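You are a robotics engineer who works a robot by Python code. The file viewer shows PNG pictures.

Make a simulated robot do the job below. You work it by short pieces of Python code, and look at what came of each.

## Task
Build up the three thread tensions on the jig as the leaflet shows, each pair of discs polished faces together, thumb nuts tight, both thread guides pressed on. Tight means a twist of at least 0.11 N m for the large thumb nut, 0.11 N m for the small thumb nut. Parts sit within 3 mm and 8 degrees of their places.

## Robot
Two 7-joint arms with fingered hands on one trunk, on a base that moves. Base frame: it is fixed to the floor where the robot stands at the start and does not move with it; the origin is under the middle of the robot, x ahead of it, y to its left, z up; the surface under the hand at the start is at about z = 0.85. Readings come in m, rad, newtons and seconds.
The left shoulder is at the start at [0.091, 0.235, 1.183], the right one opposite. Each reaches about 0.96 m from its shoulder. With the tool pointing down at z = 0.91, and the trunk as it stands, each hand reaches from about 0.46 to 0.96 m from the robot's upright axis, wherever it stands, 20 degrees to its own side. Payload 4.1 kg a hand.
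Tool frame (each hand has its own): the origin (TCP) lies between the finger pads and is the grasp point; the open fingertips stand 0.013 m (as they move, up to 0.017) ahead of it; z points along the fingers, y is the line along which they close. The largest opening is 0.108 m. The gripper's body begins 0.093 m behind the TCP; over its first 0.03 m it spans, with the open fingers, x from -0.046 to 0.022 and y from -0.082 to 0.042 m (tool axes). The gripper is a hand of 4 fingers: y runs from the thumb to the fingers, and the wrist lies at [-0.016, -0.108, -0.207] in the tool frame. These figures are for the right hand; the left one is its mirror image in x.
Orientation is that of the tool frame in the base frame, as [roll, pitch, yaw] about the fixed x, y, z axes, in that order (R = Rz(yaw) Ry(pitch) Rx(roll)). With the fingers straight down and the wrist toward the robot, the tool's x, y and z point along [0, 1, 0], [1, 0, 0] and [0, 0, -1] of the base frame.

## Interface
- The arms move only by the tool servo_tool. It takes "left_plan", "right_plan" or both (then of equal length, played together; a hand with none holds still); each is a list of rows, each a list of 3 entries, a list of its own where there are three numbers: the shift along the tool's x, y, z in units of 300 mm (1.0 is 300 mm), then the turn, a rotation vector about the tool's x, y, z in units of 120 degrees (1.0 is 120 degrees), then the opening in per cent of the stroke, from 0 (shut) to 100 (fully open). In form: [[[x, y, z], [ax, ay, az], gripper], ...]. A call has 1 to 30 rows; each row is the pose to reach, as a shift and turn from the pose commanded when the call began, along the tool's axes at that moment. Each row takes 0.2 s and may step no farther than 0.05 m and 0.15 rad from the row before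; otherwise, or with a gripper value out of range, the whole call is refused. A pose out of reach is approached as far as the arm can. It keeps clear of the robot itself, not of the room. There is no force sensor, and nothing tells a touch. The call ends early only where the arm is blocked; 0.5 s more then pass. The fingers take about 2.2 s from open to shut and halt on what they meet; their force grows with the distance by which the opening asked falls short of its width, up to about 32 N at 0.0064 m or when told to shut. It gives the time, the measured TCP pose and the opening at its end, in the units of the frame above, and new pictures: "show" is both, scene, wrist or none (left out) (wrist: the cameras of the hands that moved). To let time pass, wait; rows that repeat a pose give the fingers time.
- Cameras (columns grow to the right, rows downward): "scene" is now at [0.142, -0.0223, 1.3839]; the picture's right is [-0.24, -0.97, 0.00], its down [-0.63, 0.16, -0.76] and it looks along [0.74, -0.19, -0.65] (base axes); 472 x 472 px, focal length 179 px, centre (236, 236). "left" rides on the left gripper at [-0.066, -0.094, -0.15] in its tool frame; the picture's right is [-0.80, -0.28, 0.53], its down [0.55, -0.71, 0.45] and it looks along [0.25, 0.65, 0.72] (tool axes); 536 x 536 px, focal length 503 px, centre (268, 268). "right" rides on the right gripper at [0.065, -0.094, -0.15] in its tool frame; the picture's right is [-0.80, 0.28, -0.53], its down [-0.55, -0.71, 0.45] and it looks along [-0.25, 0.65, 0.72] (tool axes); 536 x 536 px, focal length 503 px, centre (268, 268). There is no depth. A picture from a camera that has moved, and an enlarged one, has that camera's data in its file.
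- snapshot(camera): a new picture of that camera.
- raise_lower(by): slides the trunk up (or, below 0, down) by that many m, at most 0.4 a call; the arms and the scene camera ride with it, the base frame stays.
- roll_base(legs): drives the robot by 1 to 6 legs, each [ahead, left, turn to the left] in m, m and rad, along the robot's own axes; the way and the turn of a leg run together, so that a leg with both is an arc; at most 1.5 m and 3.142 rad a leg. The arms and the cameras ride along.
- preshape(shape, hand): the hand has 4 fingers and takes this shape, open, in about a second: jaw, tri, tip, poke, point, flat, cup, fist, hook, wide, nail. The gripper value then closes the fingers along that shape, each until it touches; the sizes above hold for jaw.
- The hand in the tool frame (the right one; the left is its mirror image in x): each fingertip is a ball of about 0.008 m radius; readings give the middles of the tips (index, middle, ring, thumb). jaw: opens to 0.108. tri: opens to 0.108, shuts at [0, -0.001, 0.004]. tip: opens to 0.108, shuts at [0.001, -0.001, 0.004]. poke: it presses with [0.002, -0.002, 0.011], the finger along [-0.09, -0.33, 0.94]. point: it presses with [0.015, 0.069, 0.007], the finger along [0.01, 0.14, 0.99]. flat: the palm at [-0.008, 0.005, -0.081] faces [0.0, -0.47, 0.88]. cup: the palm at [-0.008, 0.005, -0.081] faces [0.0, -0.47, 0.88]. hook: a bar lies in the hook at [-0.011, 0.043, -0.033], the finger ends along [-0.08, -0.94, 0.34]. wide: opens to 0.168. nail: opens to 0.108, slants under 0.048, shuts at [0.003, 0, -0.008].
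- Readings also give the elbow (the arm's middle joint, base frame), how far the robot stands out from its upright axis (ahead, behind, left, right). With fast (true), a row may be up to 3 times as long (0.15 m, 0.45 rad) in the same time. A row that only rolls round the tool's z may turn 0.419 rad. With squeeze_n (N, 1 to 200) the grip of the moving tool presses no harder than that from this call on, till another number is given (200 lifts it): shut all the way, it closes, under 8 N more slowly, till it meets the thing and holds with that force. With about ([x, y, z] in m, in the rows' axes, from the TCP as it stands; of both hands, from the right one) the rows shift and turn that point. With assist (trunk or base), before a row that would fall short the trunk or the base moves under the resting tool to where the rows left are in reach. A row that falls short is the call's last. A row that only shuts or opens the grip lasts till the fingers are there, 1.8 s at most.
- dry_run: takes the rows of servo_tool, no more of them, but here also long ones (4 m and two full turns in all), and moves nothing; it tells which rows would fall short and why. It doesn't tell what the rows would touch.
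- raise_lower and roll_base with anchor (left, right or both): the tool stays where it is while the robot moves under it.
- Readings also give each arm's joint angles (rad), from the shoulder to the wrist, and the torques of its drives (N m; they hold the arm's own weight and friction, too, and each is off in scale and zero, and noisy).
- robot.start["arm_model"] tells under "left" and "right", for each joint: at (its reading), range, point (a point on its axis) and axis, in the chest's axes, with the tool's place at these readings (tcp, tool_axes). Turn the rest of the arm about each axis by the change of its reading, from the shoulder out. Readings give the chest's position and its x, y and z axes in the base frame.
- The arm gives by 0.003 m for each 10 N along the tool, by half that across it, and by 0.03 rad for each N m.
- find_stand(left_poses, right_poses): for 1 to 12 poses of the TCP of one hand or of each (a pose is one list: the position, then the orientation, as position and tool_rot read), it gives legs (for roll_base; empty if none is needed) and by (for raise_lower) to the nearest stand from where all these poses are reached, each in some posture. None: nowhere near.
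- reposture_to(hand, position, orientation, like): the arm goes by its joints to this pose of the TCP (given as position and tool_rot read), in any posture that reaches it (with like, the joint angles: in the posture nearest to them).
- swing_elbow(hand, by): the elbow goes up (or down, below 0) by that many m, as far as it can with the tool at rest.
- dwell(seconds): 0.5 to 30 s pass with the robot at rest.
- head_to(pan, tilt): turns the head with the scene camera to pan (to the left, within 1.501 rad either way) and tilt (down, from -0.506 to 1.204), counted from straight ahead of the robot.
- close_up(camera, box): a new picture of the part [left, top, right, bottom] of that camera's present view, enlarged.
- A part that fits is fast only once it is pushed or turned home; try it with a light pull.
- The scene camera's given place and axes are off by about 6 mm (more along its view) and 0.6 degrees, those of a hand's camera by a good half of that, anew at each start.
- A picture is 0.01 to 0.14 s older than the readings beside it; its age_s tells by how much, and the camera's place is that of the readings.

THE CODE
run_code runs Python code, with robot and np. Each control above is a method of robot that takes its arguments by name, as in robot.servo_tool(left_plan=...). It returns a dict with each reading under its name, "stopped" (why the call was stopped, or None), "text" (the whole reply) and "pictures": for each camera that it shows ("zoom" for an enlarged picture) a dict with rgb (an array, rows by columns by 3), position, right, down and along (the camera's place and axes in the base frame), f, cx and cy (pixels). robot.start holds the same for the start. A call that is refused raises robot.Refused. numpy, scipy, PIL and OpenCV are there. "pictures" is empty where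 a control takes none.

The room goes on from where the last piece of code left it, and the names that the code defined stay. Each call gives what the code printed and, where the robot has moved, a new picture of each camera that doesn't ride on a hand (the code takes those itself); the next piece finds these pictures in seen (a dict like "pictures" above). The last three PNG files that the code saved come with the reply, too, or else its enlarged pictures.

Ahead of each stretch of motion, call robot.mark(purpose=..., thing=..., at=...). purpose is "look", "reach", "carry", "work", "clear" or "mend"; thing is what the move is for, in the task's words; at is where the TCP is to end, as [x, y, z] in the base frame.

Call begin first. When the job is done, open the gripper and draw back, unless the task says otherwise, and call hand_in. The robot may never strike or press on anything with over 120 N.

Request:
begin()

```text
The code runs in /workdir/runs/start0.
time_s: 0.0
left_position: [0.6258, 0.1881, 1.1047]
left_tool_rot: [-3.14, -0.001, 1.571]
left_grip_width: 0.1079
left_shape: jaw
left_fingertips: [[-0.0092, 0.0604, 0.0031], [0.0101, 0.061, 0.0042], [0.0277, 0.0614, 0.0006], [0.0062, -0.061, 0.0021]]
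left_joint angles: [1.253, 1.066, -0.833, 2.185, 1.101, -1.665, 1.274]
left_joint torques: [20.03, 4.61, 8.54, 1.44, -1.3, 0.47, 0.37]
left_elbow: [0.3743, 0.4955, 1.1869]
right_position: [0.5032, -0.2638, 1.123]
right_tool_rot: [-3.14, 0.0, 1.571]
right_grip_width: 0.1081
right_shape: jaw
right_fingertips: [[0.0088, 0.0605, 0.0038], [-0.0092, 0.062, 0.0038], [-0.0272, 0.0625, 0.0005], [-0.006, -0.0613, 0.0014]]
right_joint angles: [1.044, 1.309, -0.365, 2.147, -1.805, 1.738, -2.199]
right_joint torques: [15.03, 9.55, 6.97, -1.81, 0.19, -0.53, 0.07]
right_elbow: [0.2875, -0.5628, 1.1969]
trunk travel left (down, up): [-0.675, 0.265]
robot x, y, heading: [-0.0005, -0.0034, 0.001]
stands out: [0.708, 0.289, 0.568, 0.645]
chest position: [0.0037, -0.0002, 1.1678]
chest axes: [[1.0, 0.0, -0.0039], [0.0, 1.0, 0.0004], [0.0039, -0.0004, 1.0]]
head pan, tilt: [-0.246, 0.703]
at 0 s; pictures: scene
```

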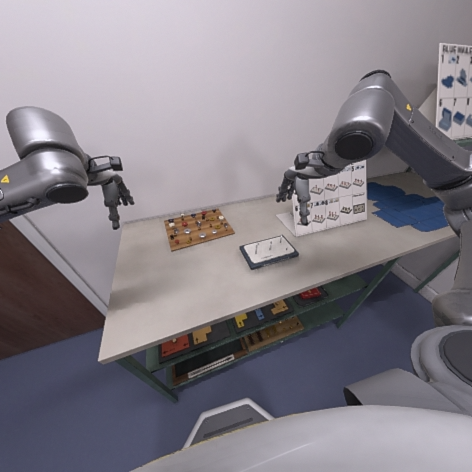

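```python
from PIL import Image
import pickle
print(robot.start.keys())
def save(p,name):
    Image.fromarray(np.asarray(p['rgb']).astype(np.uint8)).save(name)
r=robot.close_up(camera='scene',box=[286,155,376,245]); print(r['text']); save(r['pictures']['zoom'],'a.png'); z0=r['pictures']['zoom']
r=robot.close_up(camera='scene',box=[160,190,240,270]); save(r['pictures']['zoom'],'b.png'); z1=r['pictures']['zoom']
r=robot.close_up(camera='scene',box=[230,212,310,292]); save(r['pictures']['zoom'],'c.png'); z2=r['pictures']['zoom']
print({k:v for k,v in z0.items() if k!='rgb'}, z0['rgb'].shape)
print(robot.start['arm_model'])
```

```text
dict_keys(['stopped', 'text', 'time_s', 'left_position', 'left_tool_rot', 'left_grip_width', 'left_shape', 'left_fingertips', 'left_joint angles', 'left_joint torques', 'left_elbow', 'right_position', 'right_tool_rot', 'right_grip_width', 'right_shape', 'right_fingertips', 'right_joint angles', 'right_joint torques', 'right_elbow', 'trunk travel left (down, up)', 'robot x, y, heading', 'stands out', 'chest position', 'chest axes', 'head pan, tilt', 'pictures', 'arm_model'])
5.24 times; it has an f, cx and cy of its own
{'position': array([ 0.142 , -0.0223,  1.3839]), 'right': array([-2.436e-01, -9.699e-01,  5.000e-04]), 'down': array([-0.6305,  0.1579, -0.76  ]), 'along': array([ 0.737 , -0.1855, -0.65  ]), 'f': 940.8, 'cx': -262.2, 'cy': 424.8, 'age_s': 0.02} (472, 472, 3)
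{'left': {'at': [1.25227, 1.0664, -0.83305, 2.18498, 1.10148, -1.66452, 1.27339], 'range': [[-1.15192, 2.96706], [-0.40143, 2.56563], [-2.56563, 2.56563], [0.03491, 2.51327], [-2.86234, 2.86234], [-2.00713, 2.00713], [-3.00197, 3.00197]], 'point': [[0.0655, 0.1661, 0.0005], [0.0861, 0.2353, 0.0148], [0.1646, 0.3191, 0.0139], [0.37, 0.494, 0.0212], [0.4188, 0.4004, 0.0531], [0.5076, 0.2059, 0.1474], [0.541, 0.2059, 0.1037]], 'axis': [[0.0011, -0.9555, -0.2951], [0.3096, -0.2803, 0.9086], [-0.6843, -0.7292, 0.0083], [0.215, -0.2126, -0.9532], [-0.1751, 0.9518, -0.2518], [-0.7597, -0.2933, -0.5804], [-0.6072, 0.0002, 0.7946]], 'slides': [False, False, False, False, False, False, False], 'tcp': [0.6173, 0.1896, -0.0588], 'tool_axes': [[-0.0001, 1.0, -0.0003], [1.0, 0.0001, 0.0067], [0.0067, -0.0003, -1.0]]}, 'right': {'at': [1.04441, 1.30882, -0.36408, 2.14658, -1.80537, 1.73748, -2.19877], 'range': [[-1.15192, 2.96706], [-0.40143, 2.56563], [-2.56563, 2.56563], [0.03491, 2.51327], [-2.86234, 2.86234], [-2.00713, 2.00713], [-3.00197, 3.00197]], 'point': [[0.0655, -0.1652, 0.0006], [0.0842, -0.2356, 0.0111], [0.1371, -0.3375, 0.0107], [0.2836, -0.5635, 0.0278], [0.3463, -0.4962, 0.0886], [0.385, -0.2788, 0.1651], [0.4184, -0.2788, 0.1214]], 'axis': [[-0.0012, -0.9552, 0.2959], [-0.4992, -0.2559, -0.8278], [0.4608, -0.8875, -0.0036], [-0.508, -0.267, 0.819], [0.3595, 0.7983, 0.4832], [-0.6432, 0.5872, -0.4914], [0.607, -0.0002, -0.7947]], 'slides': [False, False, False, False, False, False, False], 'tcp': [0.4946, -0.2626, -0.0412], 'tool_axes': [[-0.0003, 1.0, -0.0004], [1.0, 0.0003, 0.0065], [0.0065, -0.0004, -1.0]]}}
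at 0 s; pictures: a.png, b.png, c.png
```

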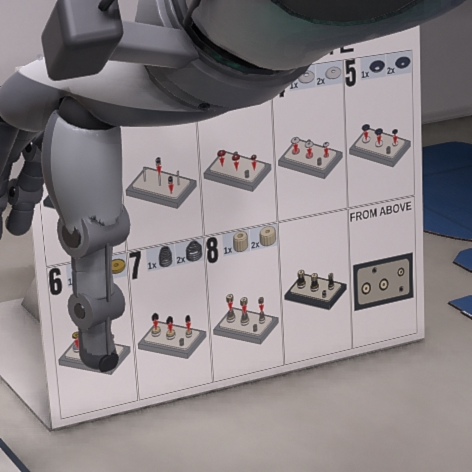

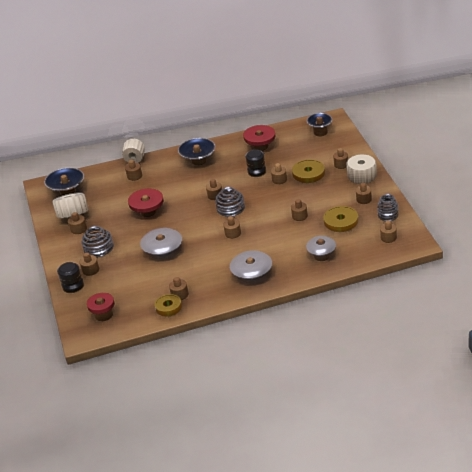

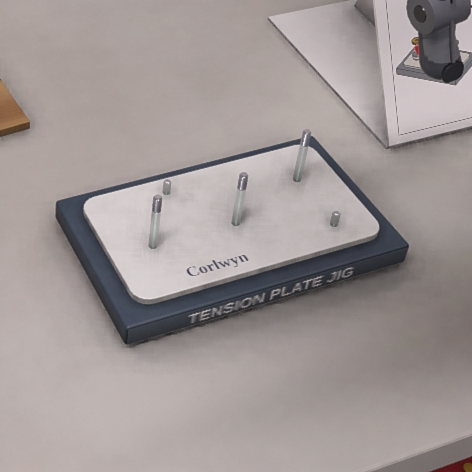

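```python
r=robot.snapshot(camera='right'); pr=r['pictures']['right']; save(pr,'a.png')
r=robot.snapshot(camera='left'); pl=r['pictures']['left']; save(pl,'b.png')
for p in (pr,pl): print({k:v for k,v in p.items() if k!='rgb'})
```

```text
{'position': array([ 0.41  , -0.1985,  1.2739]), 'right': array([ 0.2841, -0.7981,  0.5314]), 'down': array([-0.7062, -0.549 , -0.447 ]), 'along': array([ 0.6485, -0.2483, -0.7196]), 'f': 503.4, 'cx': 268.0, 'cy': 268.0, 'age_s': 0.045}
{'position': array([0.5328, 0.1233, 1.2563]), 'right': array([-0.282 , -0.7978, -0.5329]), 'down': array([-0.7066,  0.5483, -0.4473]), 'along': array([ 0.649 ,  0.2504, -0.7184]), 'f': 503.4, 'cx': 268.0, 'cy': 268.0, 'age_s': 0.047}
at 0 s; pictures: a.png, b.png
```

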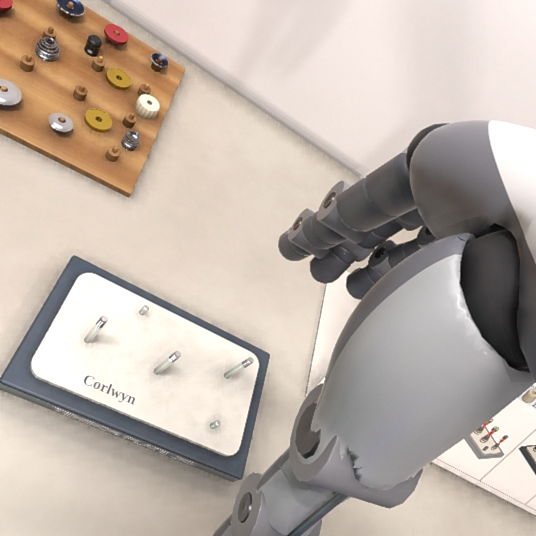

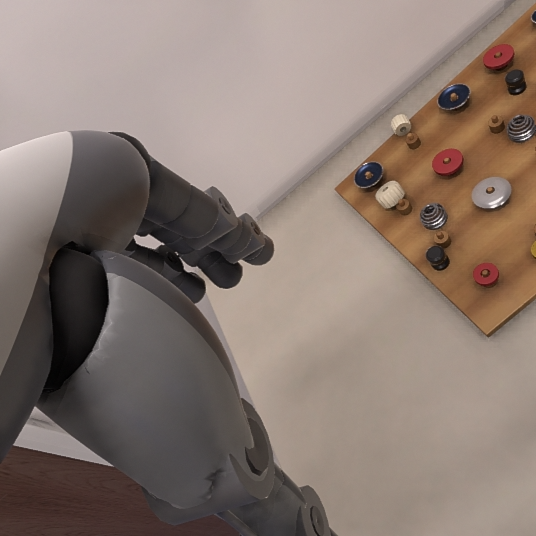

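```python
def zoom(cam,box,name=None):
    r=robot.close_up(camera=cam,box=[float(b) for b in box]); p=r['pictures']['zoom']
    if name: save(p,name)
    return p
def big(p,name,s=2):
    im=Image.fromarray(np.asarray(p['rgb']).astype(np.uint8)); im.resize((im.width*s,im.height*s),Image.LANCZOS).save(name)
p=zoom('scene',[322,160,370,208]); big(p,'a.png')
p=zoom('scene',[290,190,338,238]); big(p,'b.png')
p=zoom('scene',[325,185,373,233]); big(p,'c.png')
```

```text
at 0 s; pictures: a.png, b.png, c.png
```

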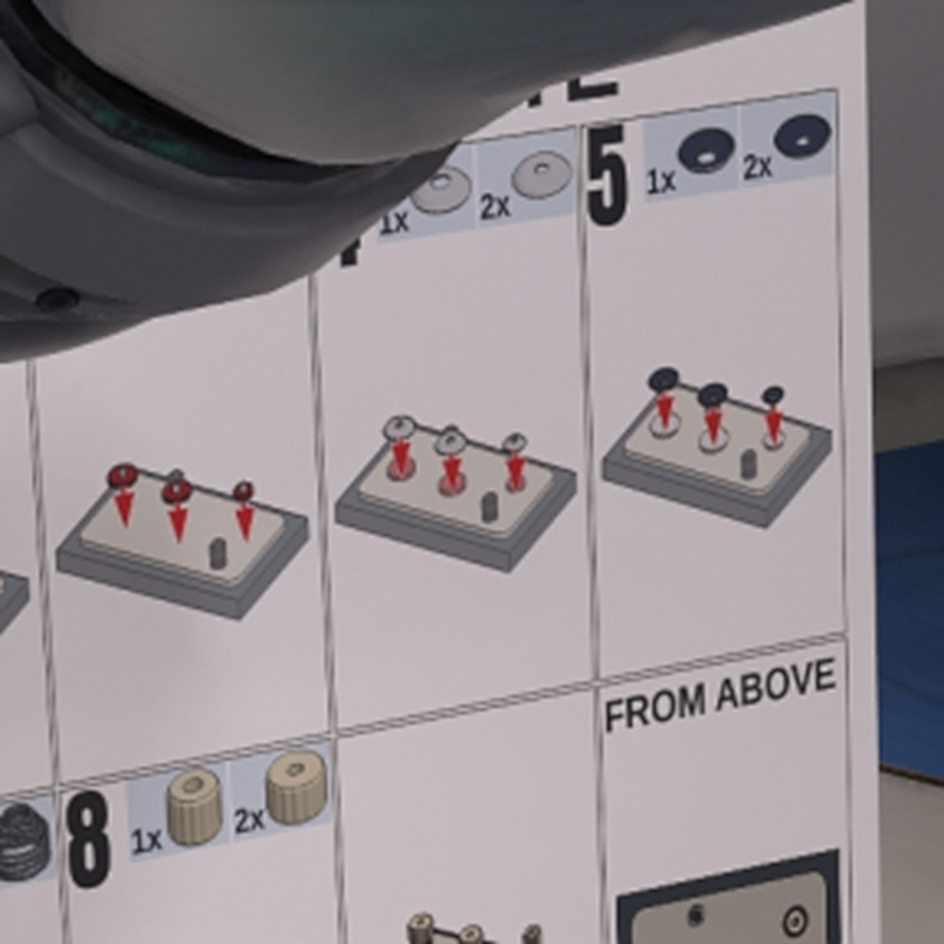

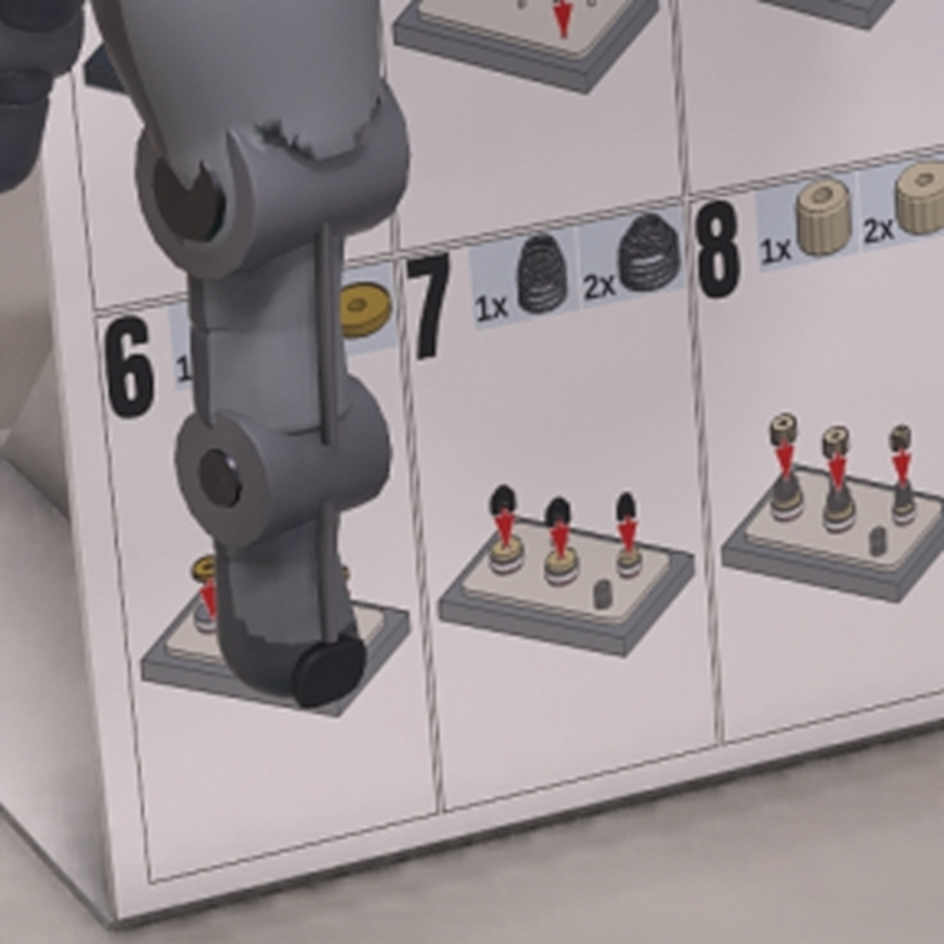

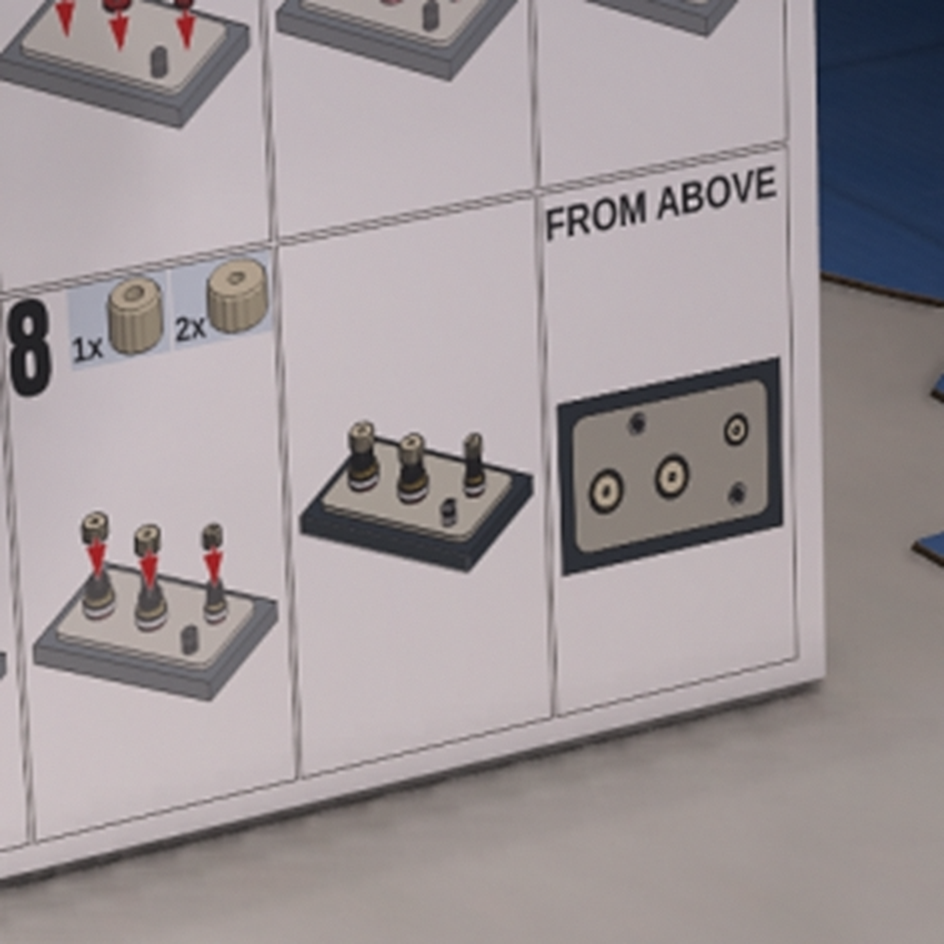

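```python
p=zoom('left',[330,90,480,240]); big(p,'a.png')
p=zoom('left',[400,170,536,306]); big(p,'b.png')
p=zoom('right',[30,10,190,170]); big(p,'c.png')
```

```text
at 0 s; pictures: a.png, b.png, c.png
```

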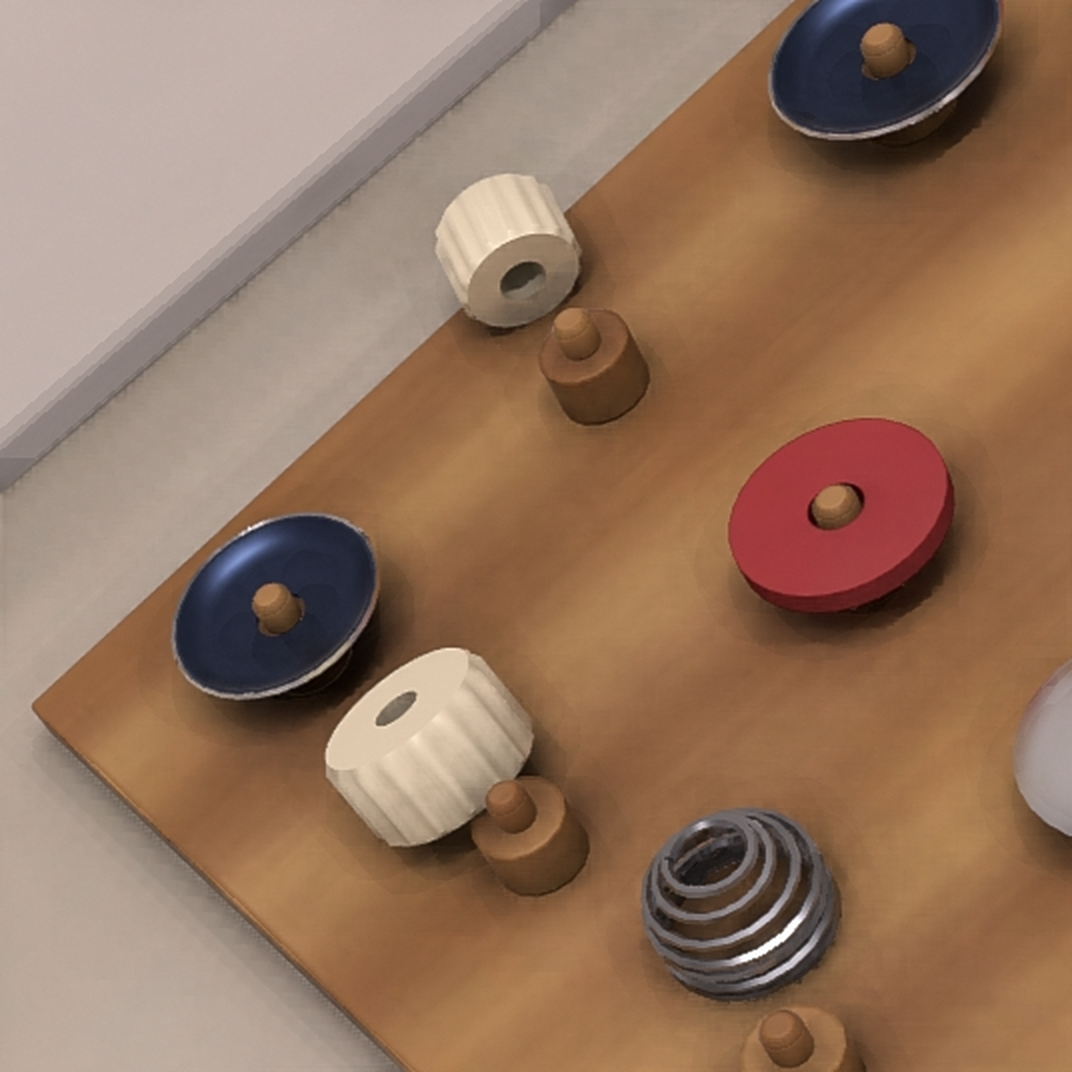

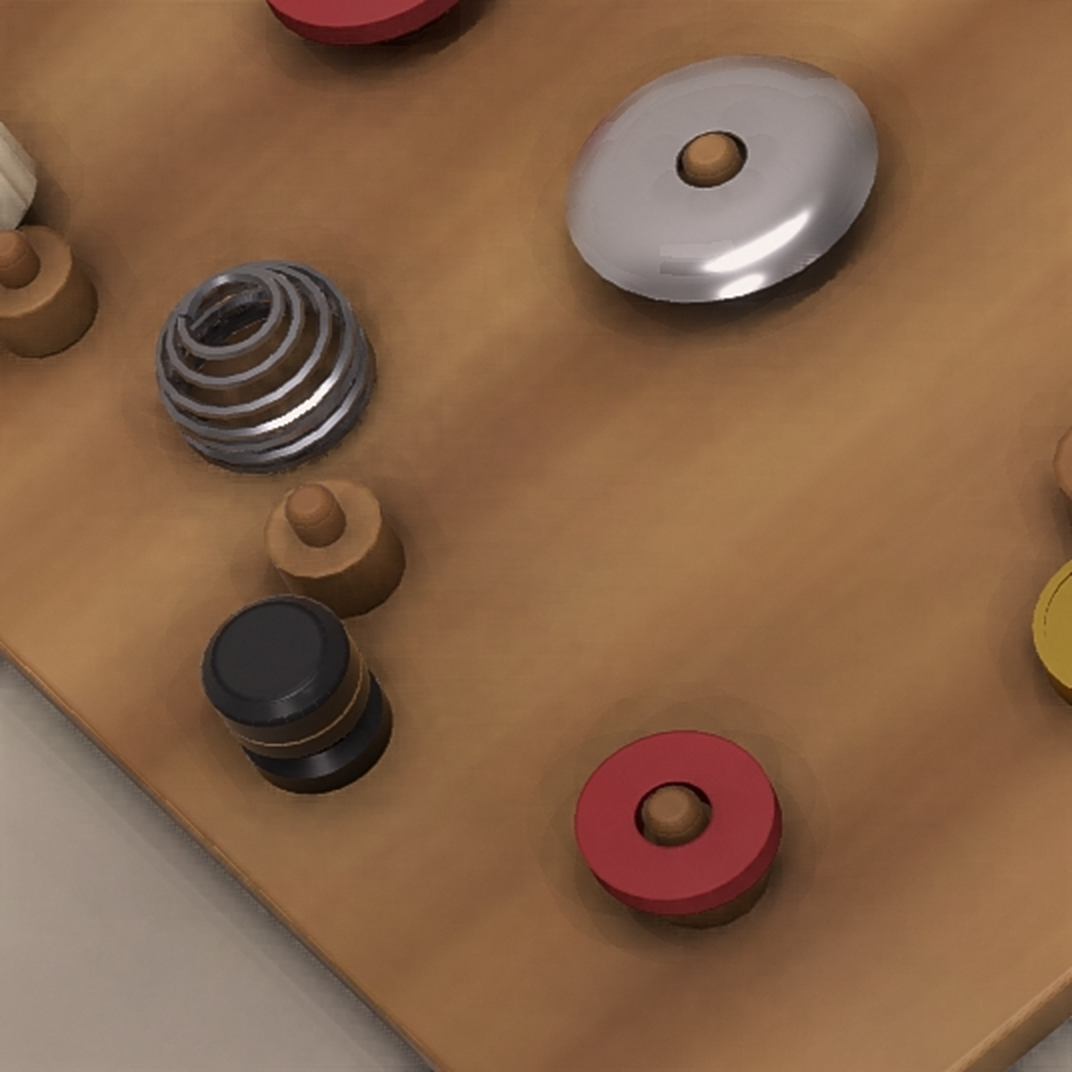

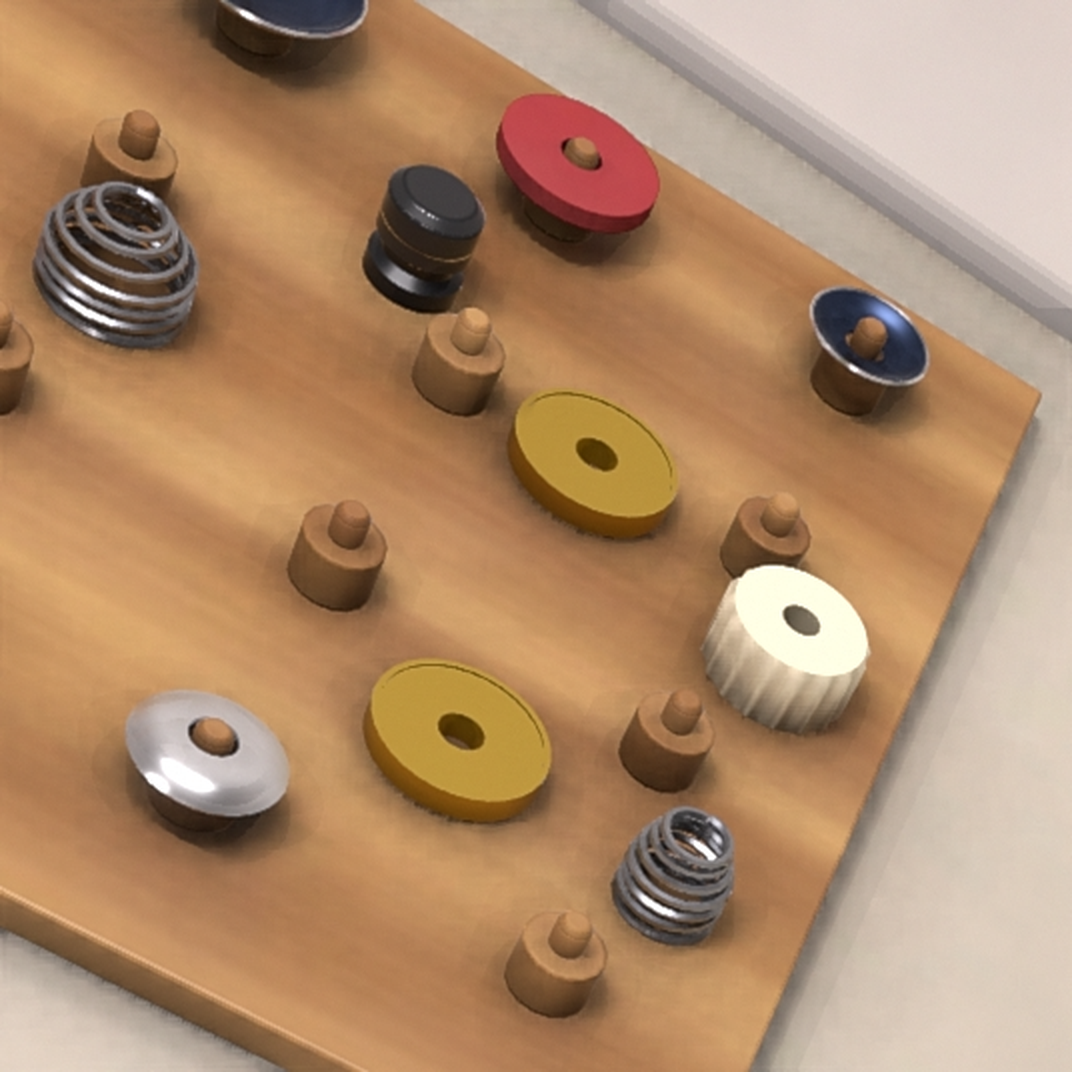

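```python
from scipy.spatial.transform import Rotation as Rot
def ray(p,u,v):
    d=np.array(p['along'])+np.array(p['right'])*(u-p['cx'])/p['f']+np.array(p['down'])*(v-p['cy'])/p['f']
    return np.array(p['position'],float), d/np.linalg.norm(d)
def tri(rays):
    A=np.zeros((3,3));b=np.zeros(3)
    for o,d in rays:
        M=np.eye(3)-np.outer(d,d);A+=M;b+=M@o
    x=np.linalg.solve(A,b)
    return x,[np.linalg.norm(np.cross(x-o,d)) for o,d in rays]
def onz(p,u,v,z):
    o,d=ray(p,u,v); return o+d*(z-o[2])/d[2]
def proj(p,X):
    d=np.asarray(X,float)-p['position']; z=d@p['along']
    return np.stack([p['cx']+p['f']*(d@p['right'])/z, p['cy']+p['f']*(d@p['down'])/z],-1)
zj=zoom('right',[0,230,290,520],'a.png')
# rough
for n,a,b in [('studL',(157,197),(104,319)),('studM',(243,174),(177,354)),('studR',(306,131),(250,360)),('pinB',(167,181),(145,309)),('pinF',(336,213),(217,423))]:
    print(n,tri([ray(z2,*a),ray(pr,*b)]))
for n,a,b in [('studLb',(153,246),(89,339)),('studMb',(236,223),(159,371)),('studRb',(297,180),(228,375))]:
    print(n,tri([ray(z2,*a),ray(pr,*b)]))
for n,a,b in [('cornerFR',(442,253),(131,192)),('cornerBR',(342,108),(185,69))]:
    print(n,tri([ray(z1,*a),ray(pr,*b)]))
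for n,a,b in [('cornerBL',(23,182),(334,189)),('cornerFL',(67,358),(489,333))]:
    print(n,tri([ray(z1,*a),ray(pl,*b)]))
```

```text
studL (array([ 0.59006635, -0.21429383,  0.92615978]), [np.float64(0.0006578433074052882), np.float64(0.0006578433074051541)])
studM (array([ 0.59581146, -0.27463679,  0.92720902]), [np.float64(0.0009582628053366003), np.float64(0.0009582628053364917)])
studR (array([ 0.62629936, -0.33306743,  0.92655381]), [np.float64(0.0011711905895193206), np.float64(0.0011711905895191725)])
pinB (array([ 0.6343443 , -0.23972774,  0.8942419 ]), [np.float64(0.0010710999521392163), np.float64(0.0010710999521390404)])
pinF (array([ 0.57810646, -0.33771091,  0.89435537]), [np.float64(0.0010924199864688134), np.float64(0.0010924199864688205)])
studLb (array([ 0.59148153, -0.21527273,  0.88062107]), [np.float64(0.0002713079466904185), np.float64(0.00027130794669034795)])
studMb (array([ 0.59948861, -0.27785045,  0.87863787]), [np.float64(0.0010226898035017994), np.float64(0.0010226898035017528)])
studRb (array([ 0.63142585, -0.3375597 ,  0.87623812]), [np.float64(0.0010818059059312614), np.float64(0.0010818059059311917)])
cornerFR (array([ 0.76205188, -0.17227209,  0.85843055]), [np.float64(0.0012911554652483333), np.float64(0.0012911554652483522)])
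cornerBR (array([ 0.98783532, -0.13280331,  0.85974637]), [np.float64(0.0004519949098587651), np.float64(0.0004519949098588036)])
cornerBL (array([0.94023042, 0.15327735, 0.85469958]), [np.float64(0.004189686421972273), np.float64(0.004189686421972241)])
cornerFL (array([0.70189242, 0.10908629, 0.86626936]), [np.float64(0.003294546972169623), np.float64(0.003294546972169557)])
at 0 s; pictures: a.png
```

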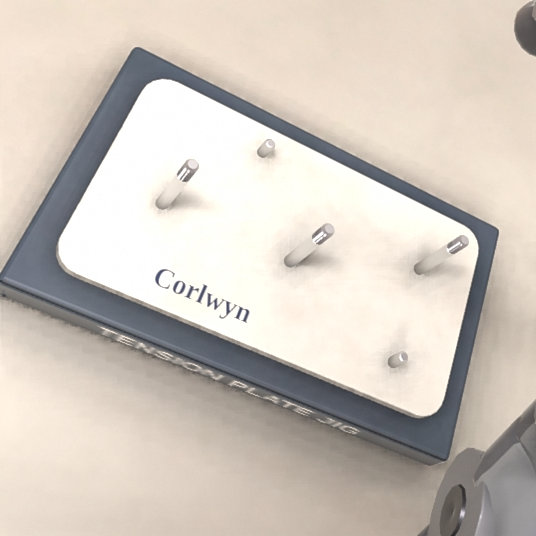

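```python
import os
print(os.getcwd(), os.cpu_count())
ps=robot.start['pictures']['scene']
for n,uv in [('tabFL',(99,361)),('tabFront',(300,292)),('tabFR',(455,235)),('tabBL',(122,224)),('leafFL',(296,237)),('leafFR',(367,220)),('leafBackL',(275,215))]:
    print(n,onz(ps,*uv,0.85).round(3))
print('base front',onz(ps,225,405,0.25), onz(ps,225,405,0.15))
p=zoom('right',[60,280,150,370]); big(p,'a.png'); zA=p
p=zoom('right',[140,320,230,410]); big(p,'b.png'); zB=p
p=zoom('scene',[160,200,240,256]); big(p,'c.png'); zC=p; print(p['rgb'].shape)
```

```text
/workdir/runs/start0 2
tabFL [0.361 0.279 0.85 ]
tabFront [ 0.415 -0.313  0.85 ]
tabFR [ 0.509 -1.156  0.85 ]
tabBL [0.974 0.352 0.85 ]
leafFL [ 0.674 -0.438  0.85 ]
leafFR [ 0.707 -0.855  0.85 ]
leafBackL [ 0.863 -0.417  0.85 ]
base front [ 0.27314586 -0.00344312  0.25      ] [ 0.28471177 -0.00178011  0.15      ]
(472, 472, 3)
at 0 s; pictures: a.png, b.png, c.png
```

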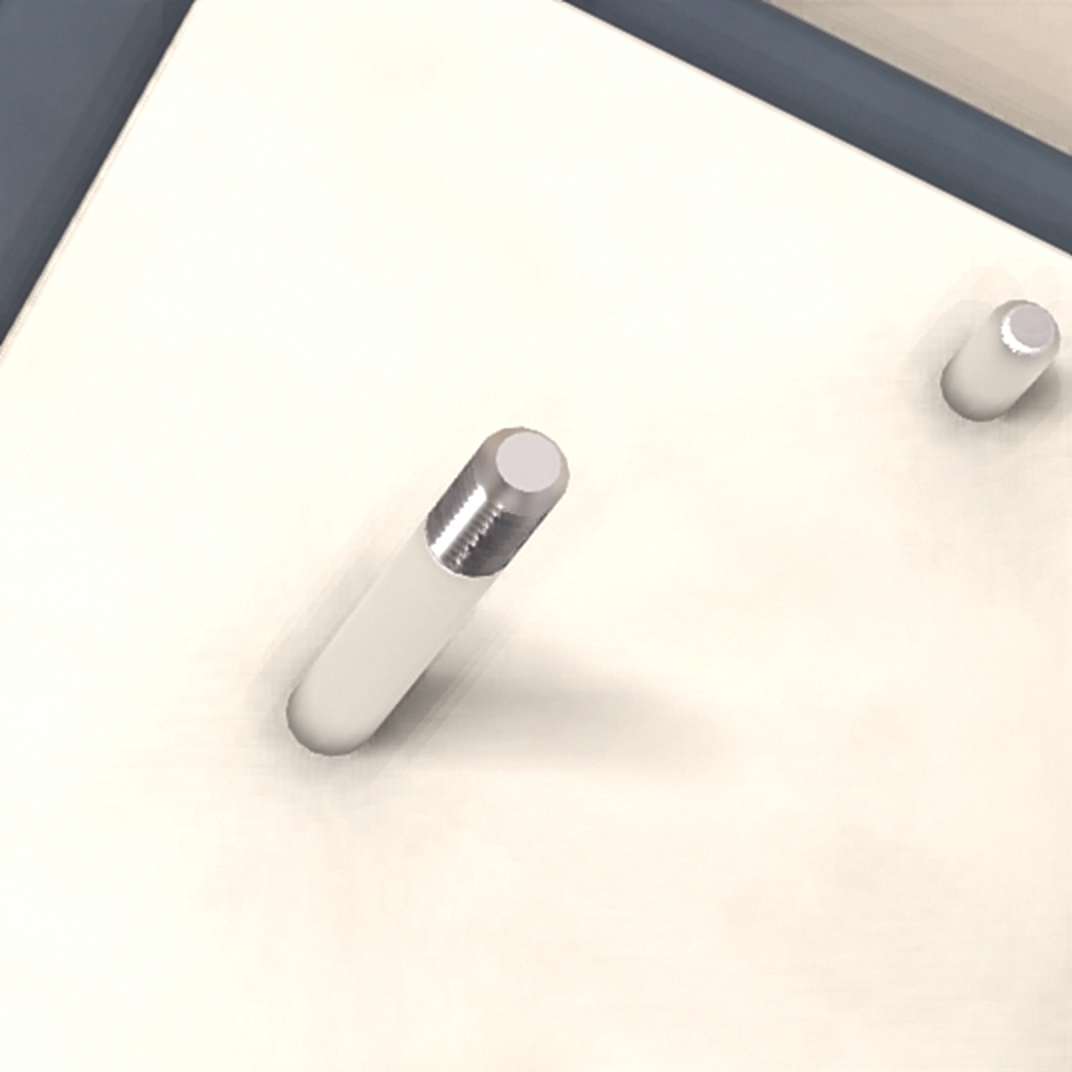

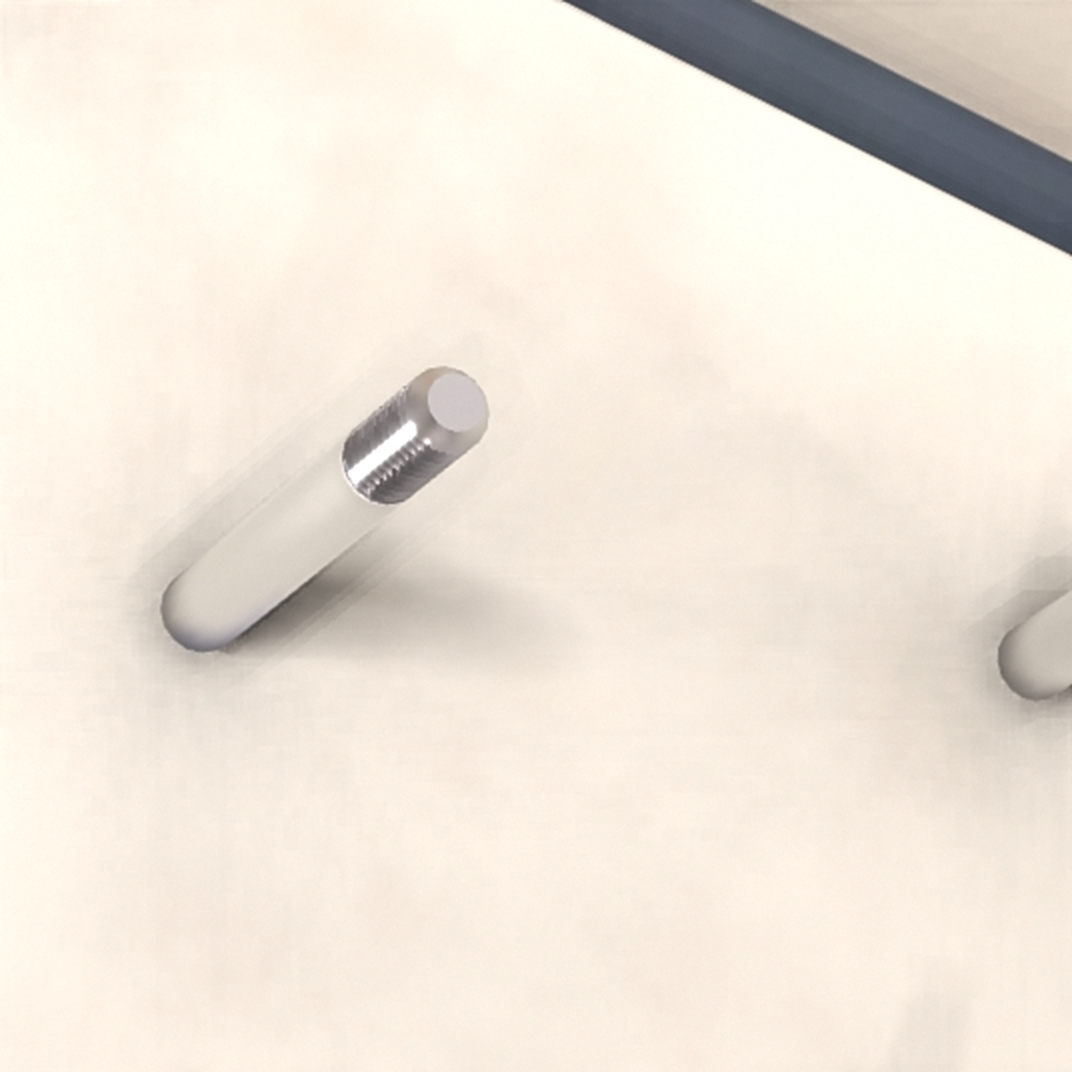

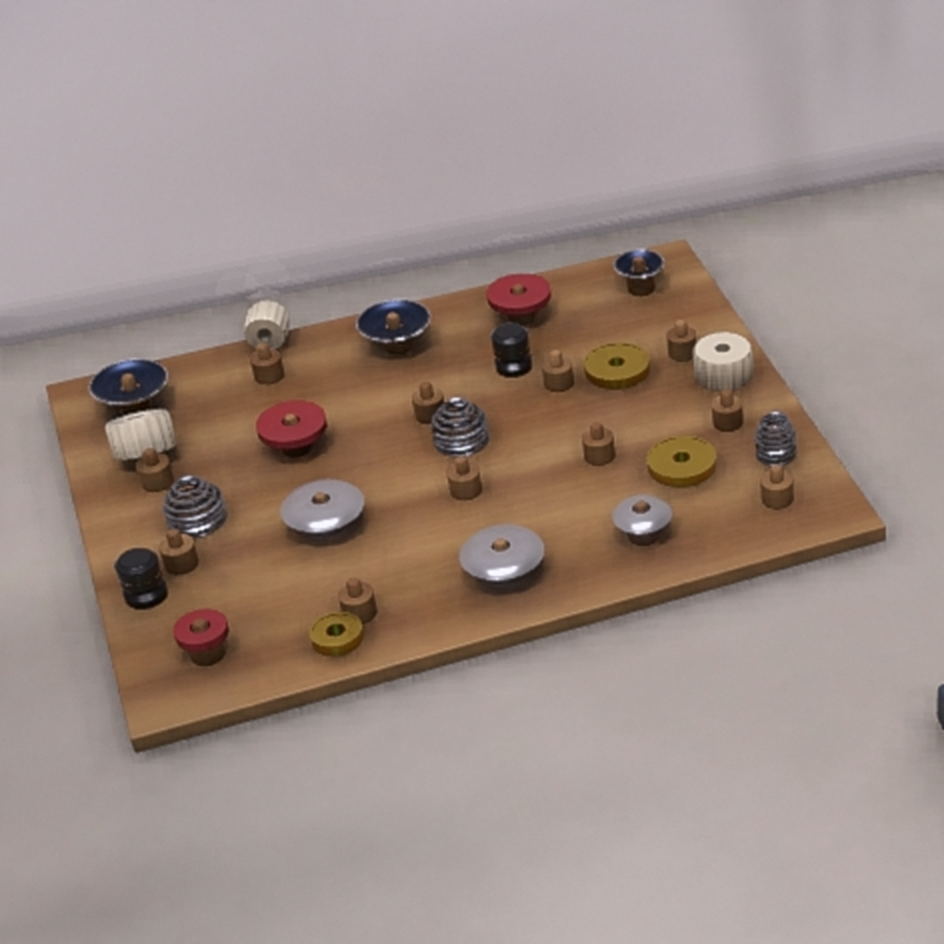

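```python
from scipy.optimize import least_squares
AM=robot.start['arm_model']
def fk(hand,q,allp=False):
    m=AM[hand]; R=np.eye(3); t=np.zeros(3); pts=[];axs=[]
    for i in range(7):
        a=np.array(m['axis'][i]); a/=np.linalg.norm(a); p=np.array(m['point'][i])
        pts.append(R@p+t); axs.append(R@a)
        Ri=Rot.from_rotvec(a*(q[i]-m['at'][i])).as_matrix()
        t=t+R@(p-Ri@p); R=R@Ri
    P=R@np.array(m['tcp'])+t; Rt=R@np.array(m['tool_axes']).T
    return (P,Rt,np.array(pts),np.array(axs)) if allp else (P,Rt)
def ik(hand,P,Rt,q0,it=60):
    rng=np.array(AM[hand]['range']); q=np.array(q0,float)
    for k in range(it):
        p,R,pts,axs=fk(hand,q,True)
        e=np.r_[P-p,0.3*Rot.from_matrix(Rt@R.T).as_rotvec()]
        if np.linalg.norm(e)<2e-4: break
        J=np.vstack([np.cross(axs,p-pts).T,0.3*axs.T])
        w=np.ones(7)
        for _ in range(3):
            Jw=J*w; dq=w*(Jw.T@np.linalg.solve(Jw@Jw.T+1e-4*np.eye(6),e))
            bad=((q<=rng[:,0]+0.031)&(dq<0))|((q>=rng[:,1]-0.031)&(dq>0))
            if not bad.any(): break
            w[bad]=0
        dq*=min(1,0.3/max(1e-9,np.abs(dq).max()))
        q=np.clip(q+dq,rng[:,0]+0.03,rng[:,1]-0.03)
    return q,np.linalg.norm(e)
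def Rdown(yaw):  # yaw: direction of tool y (thumb->fingers) from base x
    return Rot.from_euler('z',yaw).as_matrix()@np.array([[0,1,0],[1,0,0],[0,0,-1.]])
# rough parts map from scene zoom (2x px) on plane
S=lambda u,v:(u/2,v/2)
parts_px={'blueA':(129,383,.875),'blueB':(393,322,.875),'blueS':(639,265,.875),'redA':(291,422,.875),'redB':(518,292,.875),'redS':(201,627,.875),
'domeA':(321,499,.875),'domeB':(501,547,.875),'domeS':(641,509,.875),'yelA':(616,362,.863),'yelB':(681,457,.863),'yelS':(336,630,.863),
'sprA':(195,510,.865),'sprB':(460,432,.865),'sprS':(775,443,.865),'nutA':(141,435,.868),'nutB':(722,349,.875),'nutS':(266,325,.867),'guideA':(137,561,.878),'guideB':(510,335,.878)}
PW={k:onz(zC,*S(u,v),z) for k,(u,v,z) in parts_px.items()}
for k,v in PW.items(): print(k,v.round(3))
print('wall',onz(zC,*S(0,343),0.85),onz(zC,*S(943,178),0.85))
q0=np.array(AM['right']['at'])
for dx,dy in [(0,0),(0.06,0.0),(0.06,0.1),(0.06,0.16)]:
    C=np.array([0.0037+dx,dy,1.1678])
    out=[]
    for k in ['blueA','nutS','blueB','blueS','guideA']:
        out.append((k,[round(ik('right',PW[k]-C,Rdown(np.radians(y)),q0)[1]*1000) for y in (-20,0,20,45)]))
    print(dx,dy,out)
    for st in [(0.59,-0.214),(0.628,-0.335)]:
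        res=[]
        for sg in (1,-1):
            q,e=ik('right',np.r_[st,0.93]-C,Rdown(0),q0); y=0
            while abs(y)<300:
                q2,e=ik('right',np.r_[st,0.93]-C,Rdown(np.radians(y+5*sg)),q)
                if e>1e-3: break
                q=q2;y+=5*sg
            res.append(y)
        print('   yaw range',st,res)
```

```text
blueA [0.908 0.111 0.875]
blueB [0.927 0.002 0.875]
blueS [ 0.946 -0.107  0.875]
redA [0.865 0.047 0.875]
redB [ 0.938 -0.052  0.875]
redS [0.747 0.082 0.875]
domeA [0.811 0.037 0.875]
domeB [ 0.766 -0.027  0.875]
domeS [ 0.775 -0.081  0.875]
yelA [ 0.892 -0.087  0.863]
yelB [ 0.82  -0.103  0.863]
yelS [0.748 0.037 0.863]
sprA [0.829 0.086 0.865]
sprB [ 0.855 -0.018  0.865]
sprS [ 0.817 -0.141  0.865]
nutA [0.88  0.107 0.868]
nutB [ 0.873 -0.131  0.875]
nutS [0.951 0.056 0.867]
guideA [0.787 0.104 0.878]
guideB [ 0.901 -0.045  0.878]
wall [0.991311   0.17322031 0.85      ] [ 1.02814065 -0.26872209  0.85      ]
0 0 [('blueA', [106, 86, 64, 139]), ('nutS', [124, 108, 87, 149]), ('blueB', [75, 59, 62, 134]), ('blueS', [62, 41, 80, 220]), ('guideA', [0, 0, 0, 75])]
   yaw range (0.59, -0.214) [35, -300]
   yaw range (0.628, -0.335) [20, -300]
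0.06 0.0 [('blueA', [46, 23, 17, 117]), ('nutS', [62, 42, 40, 132]), ('blueB', [8, 0, 17, 106]), ('blueS', [0, 0, 45, 196]), ('guideA', [0, 0, 0, 12])]
   yaw range (0.59, -0.214) [40, -300]
   yaw range (0.628, -0.335) [25, -300]
0.06 0.1 [('blueA', [0, 0, 4, 116]), ('nutS', [22, 5, 39, 172]), ('blueB', [0, 0, 31, 185]), ('blueS', [0, 0, 68, 165]), ('guideA', [0, 0, 0, 42])]
   yaw range (0.59, -0.214) [30, -300]
   yaw range (0.628, -0.335) [10, -300]
0.06 0.16 [('blueA', [0, 0, 5, 145]), ('nutS', [1, 0, 48, 194]), ('blueB', [0, 0, 49, 183]), ('blueS', [0, 5, 81, 180]), ('guideA', [0, 0, 0, 38])]
   yaw range (0.59, -0.214) [20, -300]
   yaw range (0.628, -0.335) [0, -300]
at 0 s; pictures: none, as the robot has not moved
```

```python
p=zoom('scene',[130,270,360,470]); big(p,'a.png'); zT=p
for n,uv in [('legFL',(175,401)),('legFR',(338,327))]:
    print(n,onz(ps,*uv,0.0).round(3))
ql=np.array(AM['left']['at'])
def yawrange(hand,P,C,qs,y0=0):
    res=[]
    for sg in (1,-1):
        q,e=ik(hand,P-C,Rdown(np.radians(y0)),qs,200); y=y0
        if e>1e-3: return None
        while abs(y)<300:
            q2,e=ik(hand,P-C,Rdown(np.radians(y+5*sg)),q)
            if e>1e-3: break
            q=q2;y+=5*sg
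        res.append(y)
    return res
for dx,dy in [(0.08,-0.2),(0.08,-0.1),(0.12,0.0),(0.12,0.06),(0.12,0.12)]:
    C=np.array([0.0037+dx,dy,1.1678])
    for hand,qs in (('right',q0),('left',ql)):
        out=[]
        for k in ['blueA','nutS','blueB','blueS','guideA']:
            out.append((k,[round(ik(hand,PW[k]-C,Rdown(np.radians(y)),qs)[1]*1000) for y in (-40,-20,0,20,40)]))
        print(dx,dy,hand,out)
        print('    ',[yawrange(hand,np.r_[st,0.93],C,qs,-20) for st in [(0.59,-0.214),(0.628,-0.335)]])
```

```text
legFL [0.388 0.275 0.   ]
legFR [ 0.515 -0.9    0.   ]
0.08 -0.2 right [('blueA', [187, 160, 143, 134, 96]), ('nutS', [185, 160, 142, 128, 109]), ('blueB', [127, 99, 78, 67, 80]), ('blueS', [82, 55, 32, 27, 99]), ('guideA', [120, 81, 36, 1, 11])]
     [[65, -300], [50, -300]]
0.08 -0.2 left [('blueA', [0, 0, 0, 0, 0]), ('nutS', [0, 0, 0, 0, 0]), ('blueB', [0, 0, 0, 0, 0]), ('blueS', [0, 0, 0, 0, 0]), ('guideA', [0, 0, 0, 0, 0])]
     [[55, -275], [110, -255]]
0.08 -0.1 right [('blueA', [117, 87, 64, 58, 68]), ('nutS', [121, 97, 78, 49, 93]), ('blueB', [70, 41, 17, 15, 88]), ('blueS', [35, 7, 0, 16, 114]), ('guideA', [22, 0, 0, 0, 0])]
     [[55, -300], [35, -300]]
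0.08 -0.1 left [('blueA', [0, 0, 0, 0, 0]), ('nutS', [0, 0, 0, 0, 0]), ('blueB', [0, 0, 0, 0, 0]), ('blueS', [0, 0, 0, 0, 28]), ('guideA', [0, 0, 0, 0, 0])]
     [[60, -270], [85, -165]]
0.12 0.0 right [('blueA', [18, 0, 0, 0, 48]), ('nutS', [31, 0, 0, 0, 69]), ('blueB', [0, 0, 0, 0, 84]), ('blueS', [0, 0, 0, 0, 115]), ('guideA', [0, 0, 0, 0, 0])]
     [[45, -300], [25, -300]]
0.12 0.0 left [('blueA', [0, 0, 0, 0, 0]), ('nutS', [0, 0, 0, 0, 0]), ('blueB', [0, 0, 0, 0, 0]), ('blueS', [0, 0, 0, 5, 37]), ('guideA', [0, 0, 0, 0, 0])]
     [[95, -265], [30, -140]]
0.12 0.06 right [('blueA', [0, 0, 0, 0, 52]), ('nutS', [0, 0, 0, 0, 99]), ('blueB', [0, 0, 0, 0, 83]), ('blueS', [0, 0, 0, 12, 120]), ('guideA', [0, 0, 0, 0, 0])]
     [[40, -300], [15, -300]]
0.12 0.06 left [('blueA', [0, 0, 0, 0, 0]), ('nutS', [0, 0, 0, 0, 0]), ('blueB', [0, 0, 0, 0, 0]), ('blueS', [26, 11, 21, 41, 68]), ('guideA', [0, 0, 0, 0, 0])]
     [[75, -185], [0, -115]]
0.12 0.12 right [('blueA', [0, 0, 0, 0, 70]), ('nutS', [0, 0, 0, 0, 77]), ('blueB', [0, 0, 0, 0, 76]), ('blueS', [0, 0, 0, 40, 131]), ('guideA', [0, 0, 0, 0, 0])]
     [[30, -300], [10, -300]]
0.12 0.12 left [('blueA', [0, 0, 0, 0, 0]), ('nutS', [0, 0, 0, 0, 21]), ('blueB', [0, 0, 0, 0, 26]), ('blueS', [66, 55, 60, 77, 102]), ('guideA', [0, 0, 0, 0, 0])]
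     [[35, -155], None]
at 0 s; pictures: a.png
```

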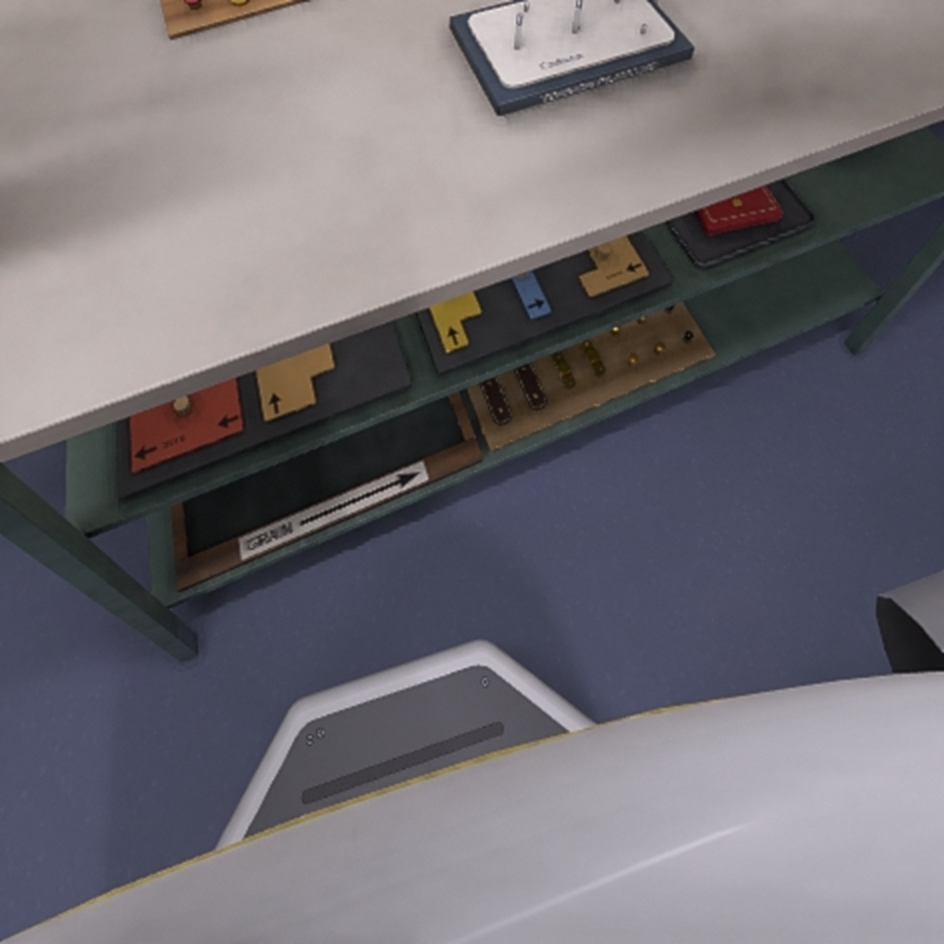

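```python
def rpy(R): return Rot.from_matrix(R).as_euler('xyz').tolist()
def pose(P,yawdeg): return list(map(float,P))+rpy(Rdown(np.radians(yawdeg)))
poses=[pose(PW['blueA'],0),pose(PW['nutS'],-70),pose(PW['blueS'],-10),pose(PW['redS'],0),pose([0.59,-0.214,0.89],-20),pose([0.628,-0.335,0.89],-20),pose([0.578,-0.338,0.89],-20),pose([0.628,-0.335,0.93],30),pose([0.628,-0.335,0.93],-120)]
r=robot.find_stand(left_poses=poses); print(r['text'])
for dx,dy in [(0.09,-0.12),(0.09,-0.15),(0.09,-0.18)]:
    C=np.array([0.0037+dx,dy,1.1678])
    print(dx,dy,[round(ik('left',np.array(p[:3])-C,Rot.from_euler('xyz',p[3:]).as_matrix(),ql,200)[1]*1000) for p in poses],[yawrange('left',np.r_[st,0.93],C,ql,-20) for st in [(0.59,-0.214),(0.628,-0.335)]])
    print('   nutS',[round(ik('left',PW['nutS']-C,Rdown(np.radians(y)),ql,200)[1]*1000) for y in (-100,-90,-80,-70,-60,60,80,100)])
V0={}
V0['L1']=zoom('left',[330,110,450,230]); V0['L2']=zoom('left',[416,190,536,310]); V0['L3']=zoom('left',[416,30,536,150]); V0['L4']=zoom('left',[416,110,536,230])
V0['R1']=zoom('right',[0,0,120,120]); V0['R2']=zoom('right',[70,50,190,170]); V0['S']=zC
p=zoom('left',[370,95,460,185]); big(p,'a.png')
```

```text
legs: [[0.075, -0.075, 0.0], [0.0, 0.0, -0.524]]
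by: 0.0
0.09 -0.12 [0, 33, 0, 0, 0, 0, 0, 0, 0] [[55, -275], [95, -180]]
   nutS [82, 63, 46, 33, 14, 0, 33, 64]
0.09 -0.15 [0, 35, 0, 0, 0, 0, 0, 0, 0] [[55, -275], [105, -245]]
   nutS [85, 66, 44, 35, 19, 0, 28, 59]
0.09 -0.18 [0, 37, 0, 0, 0, 0, 0, 0, 0] [[55, -275], [110, -255]]
   nutS [88, 71, 46, 37, 22, 0, 24, 56]
at 0 s; pictures: scene, a.png
```

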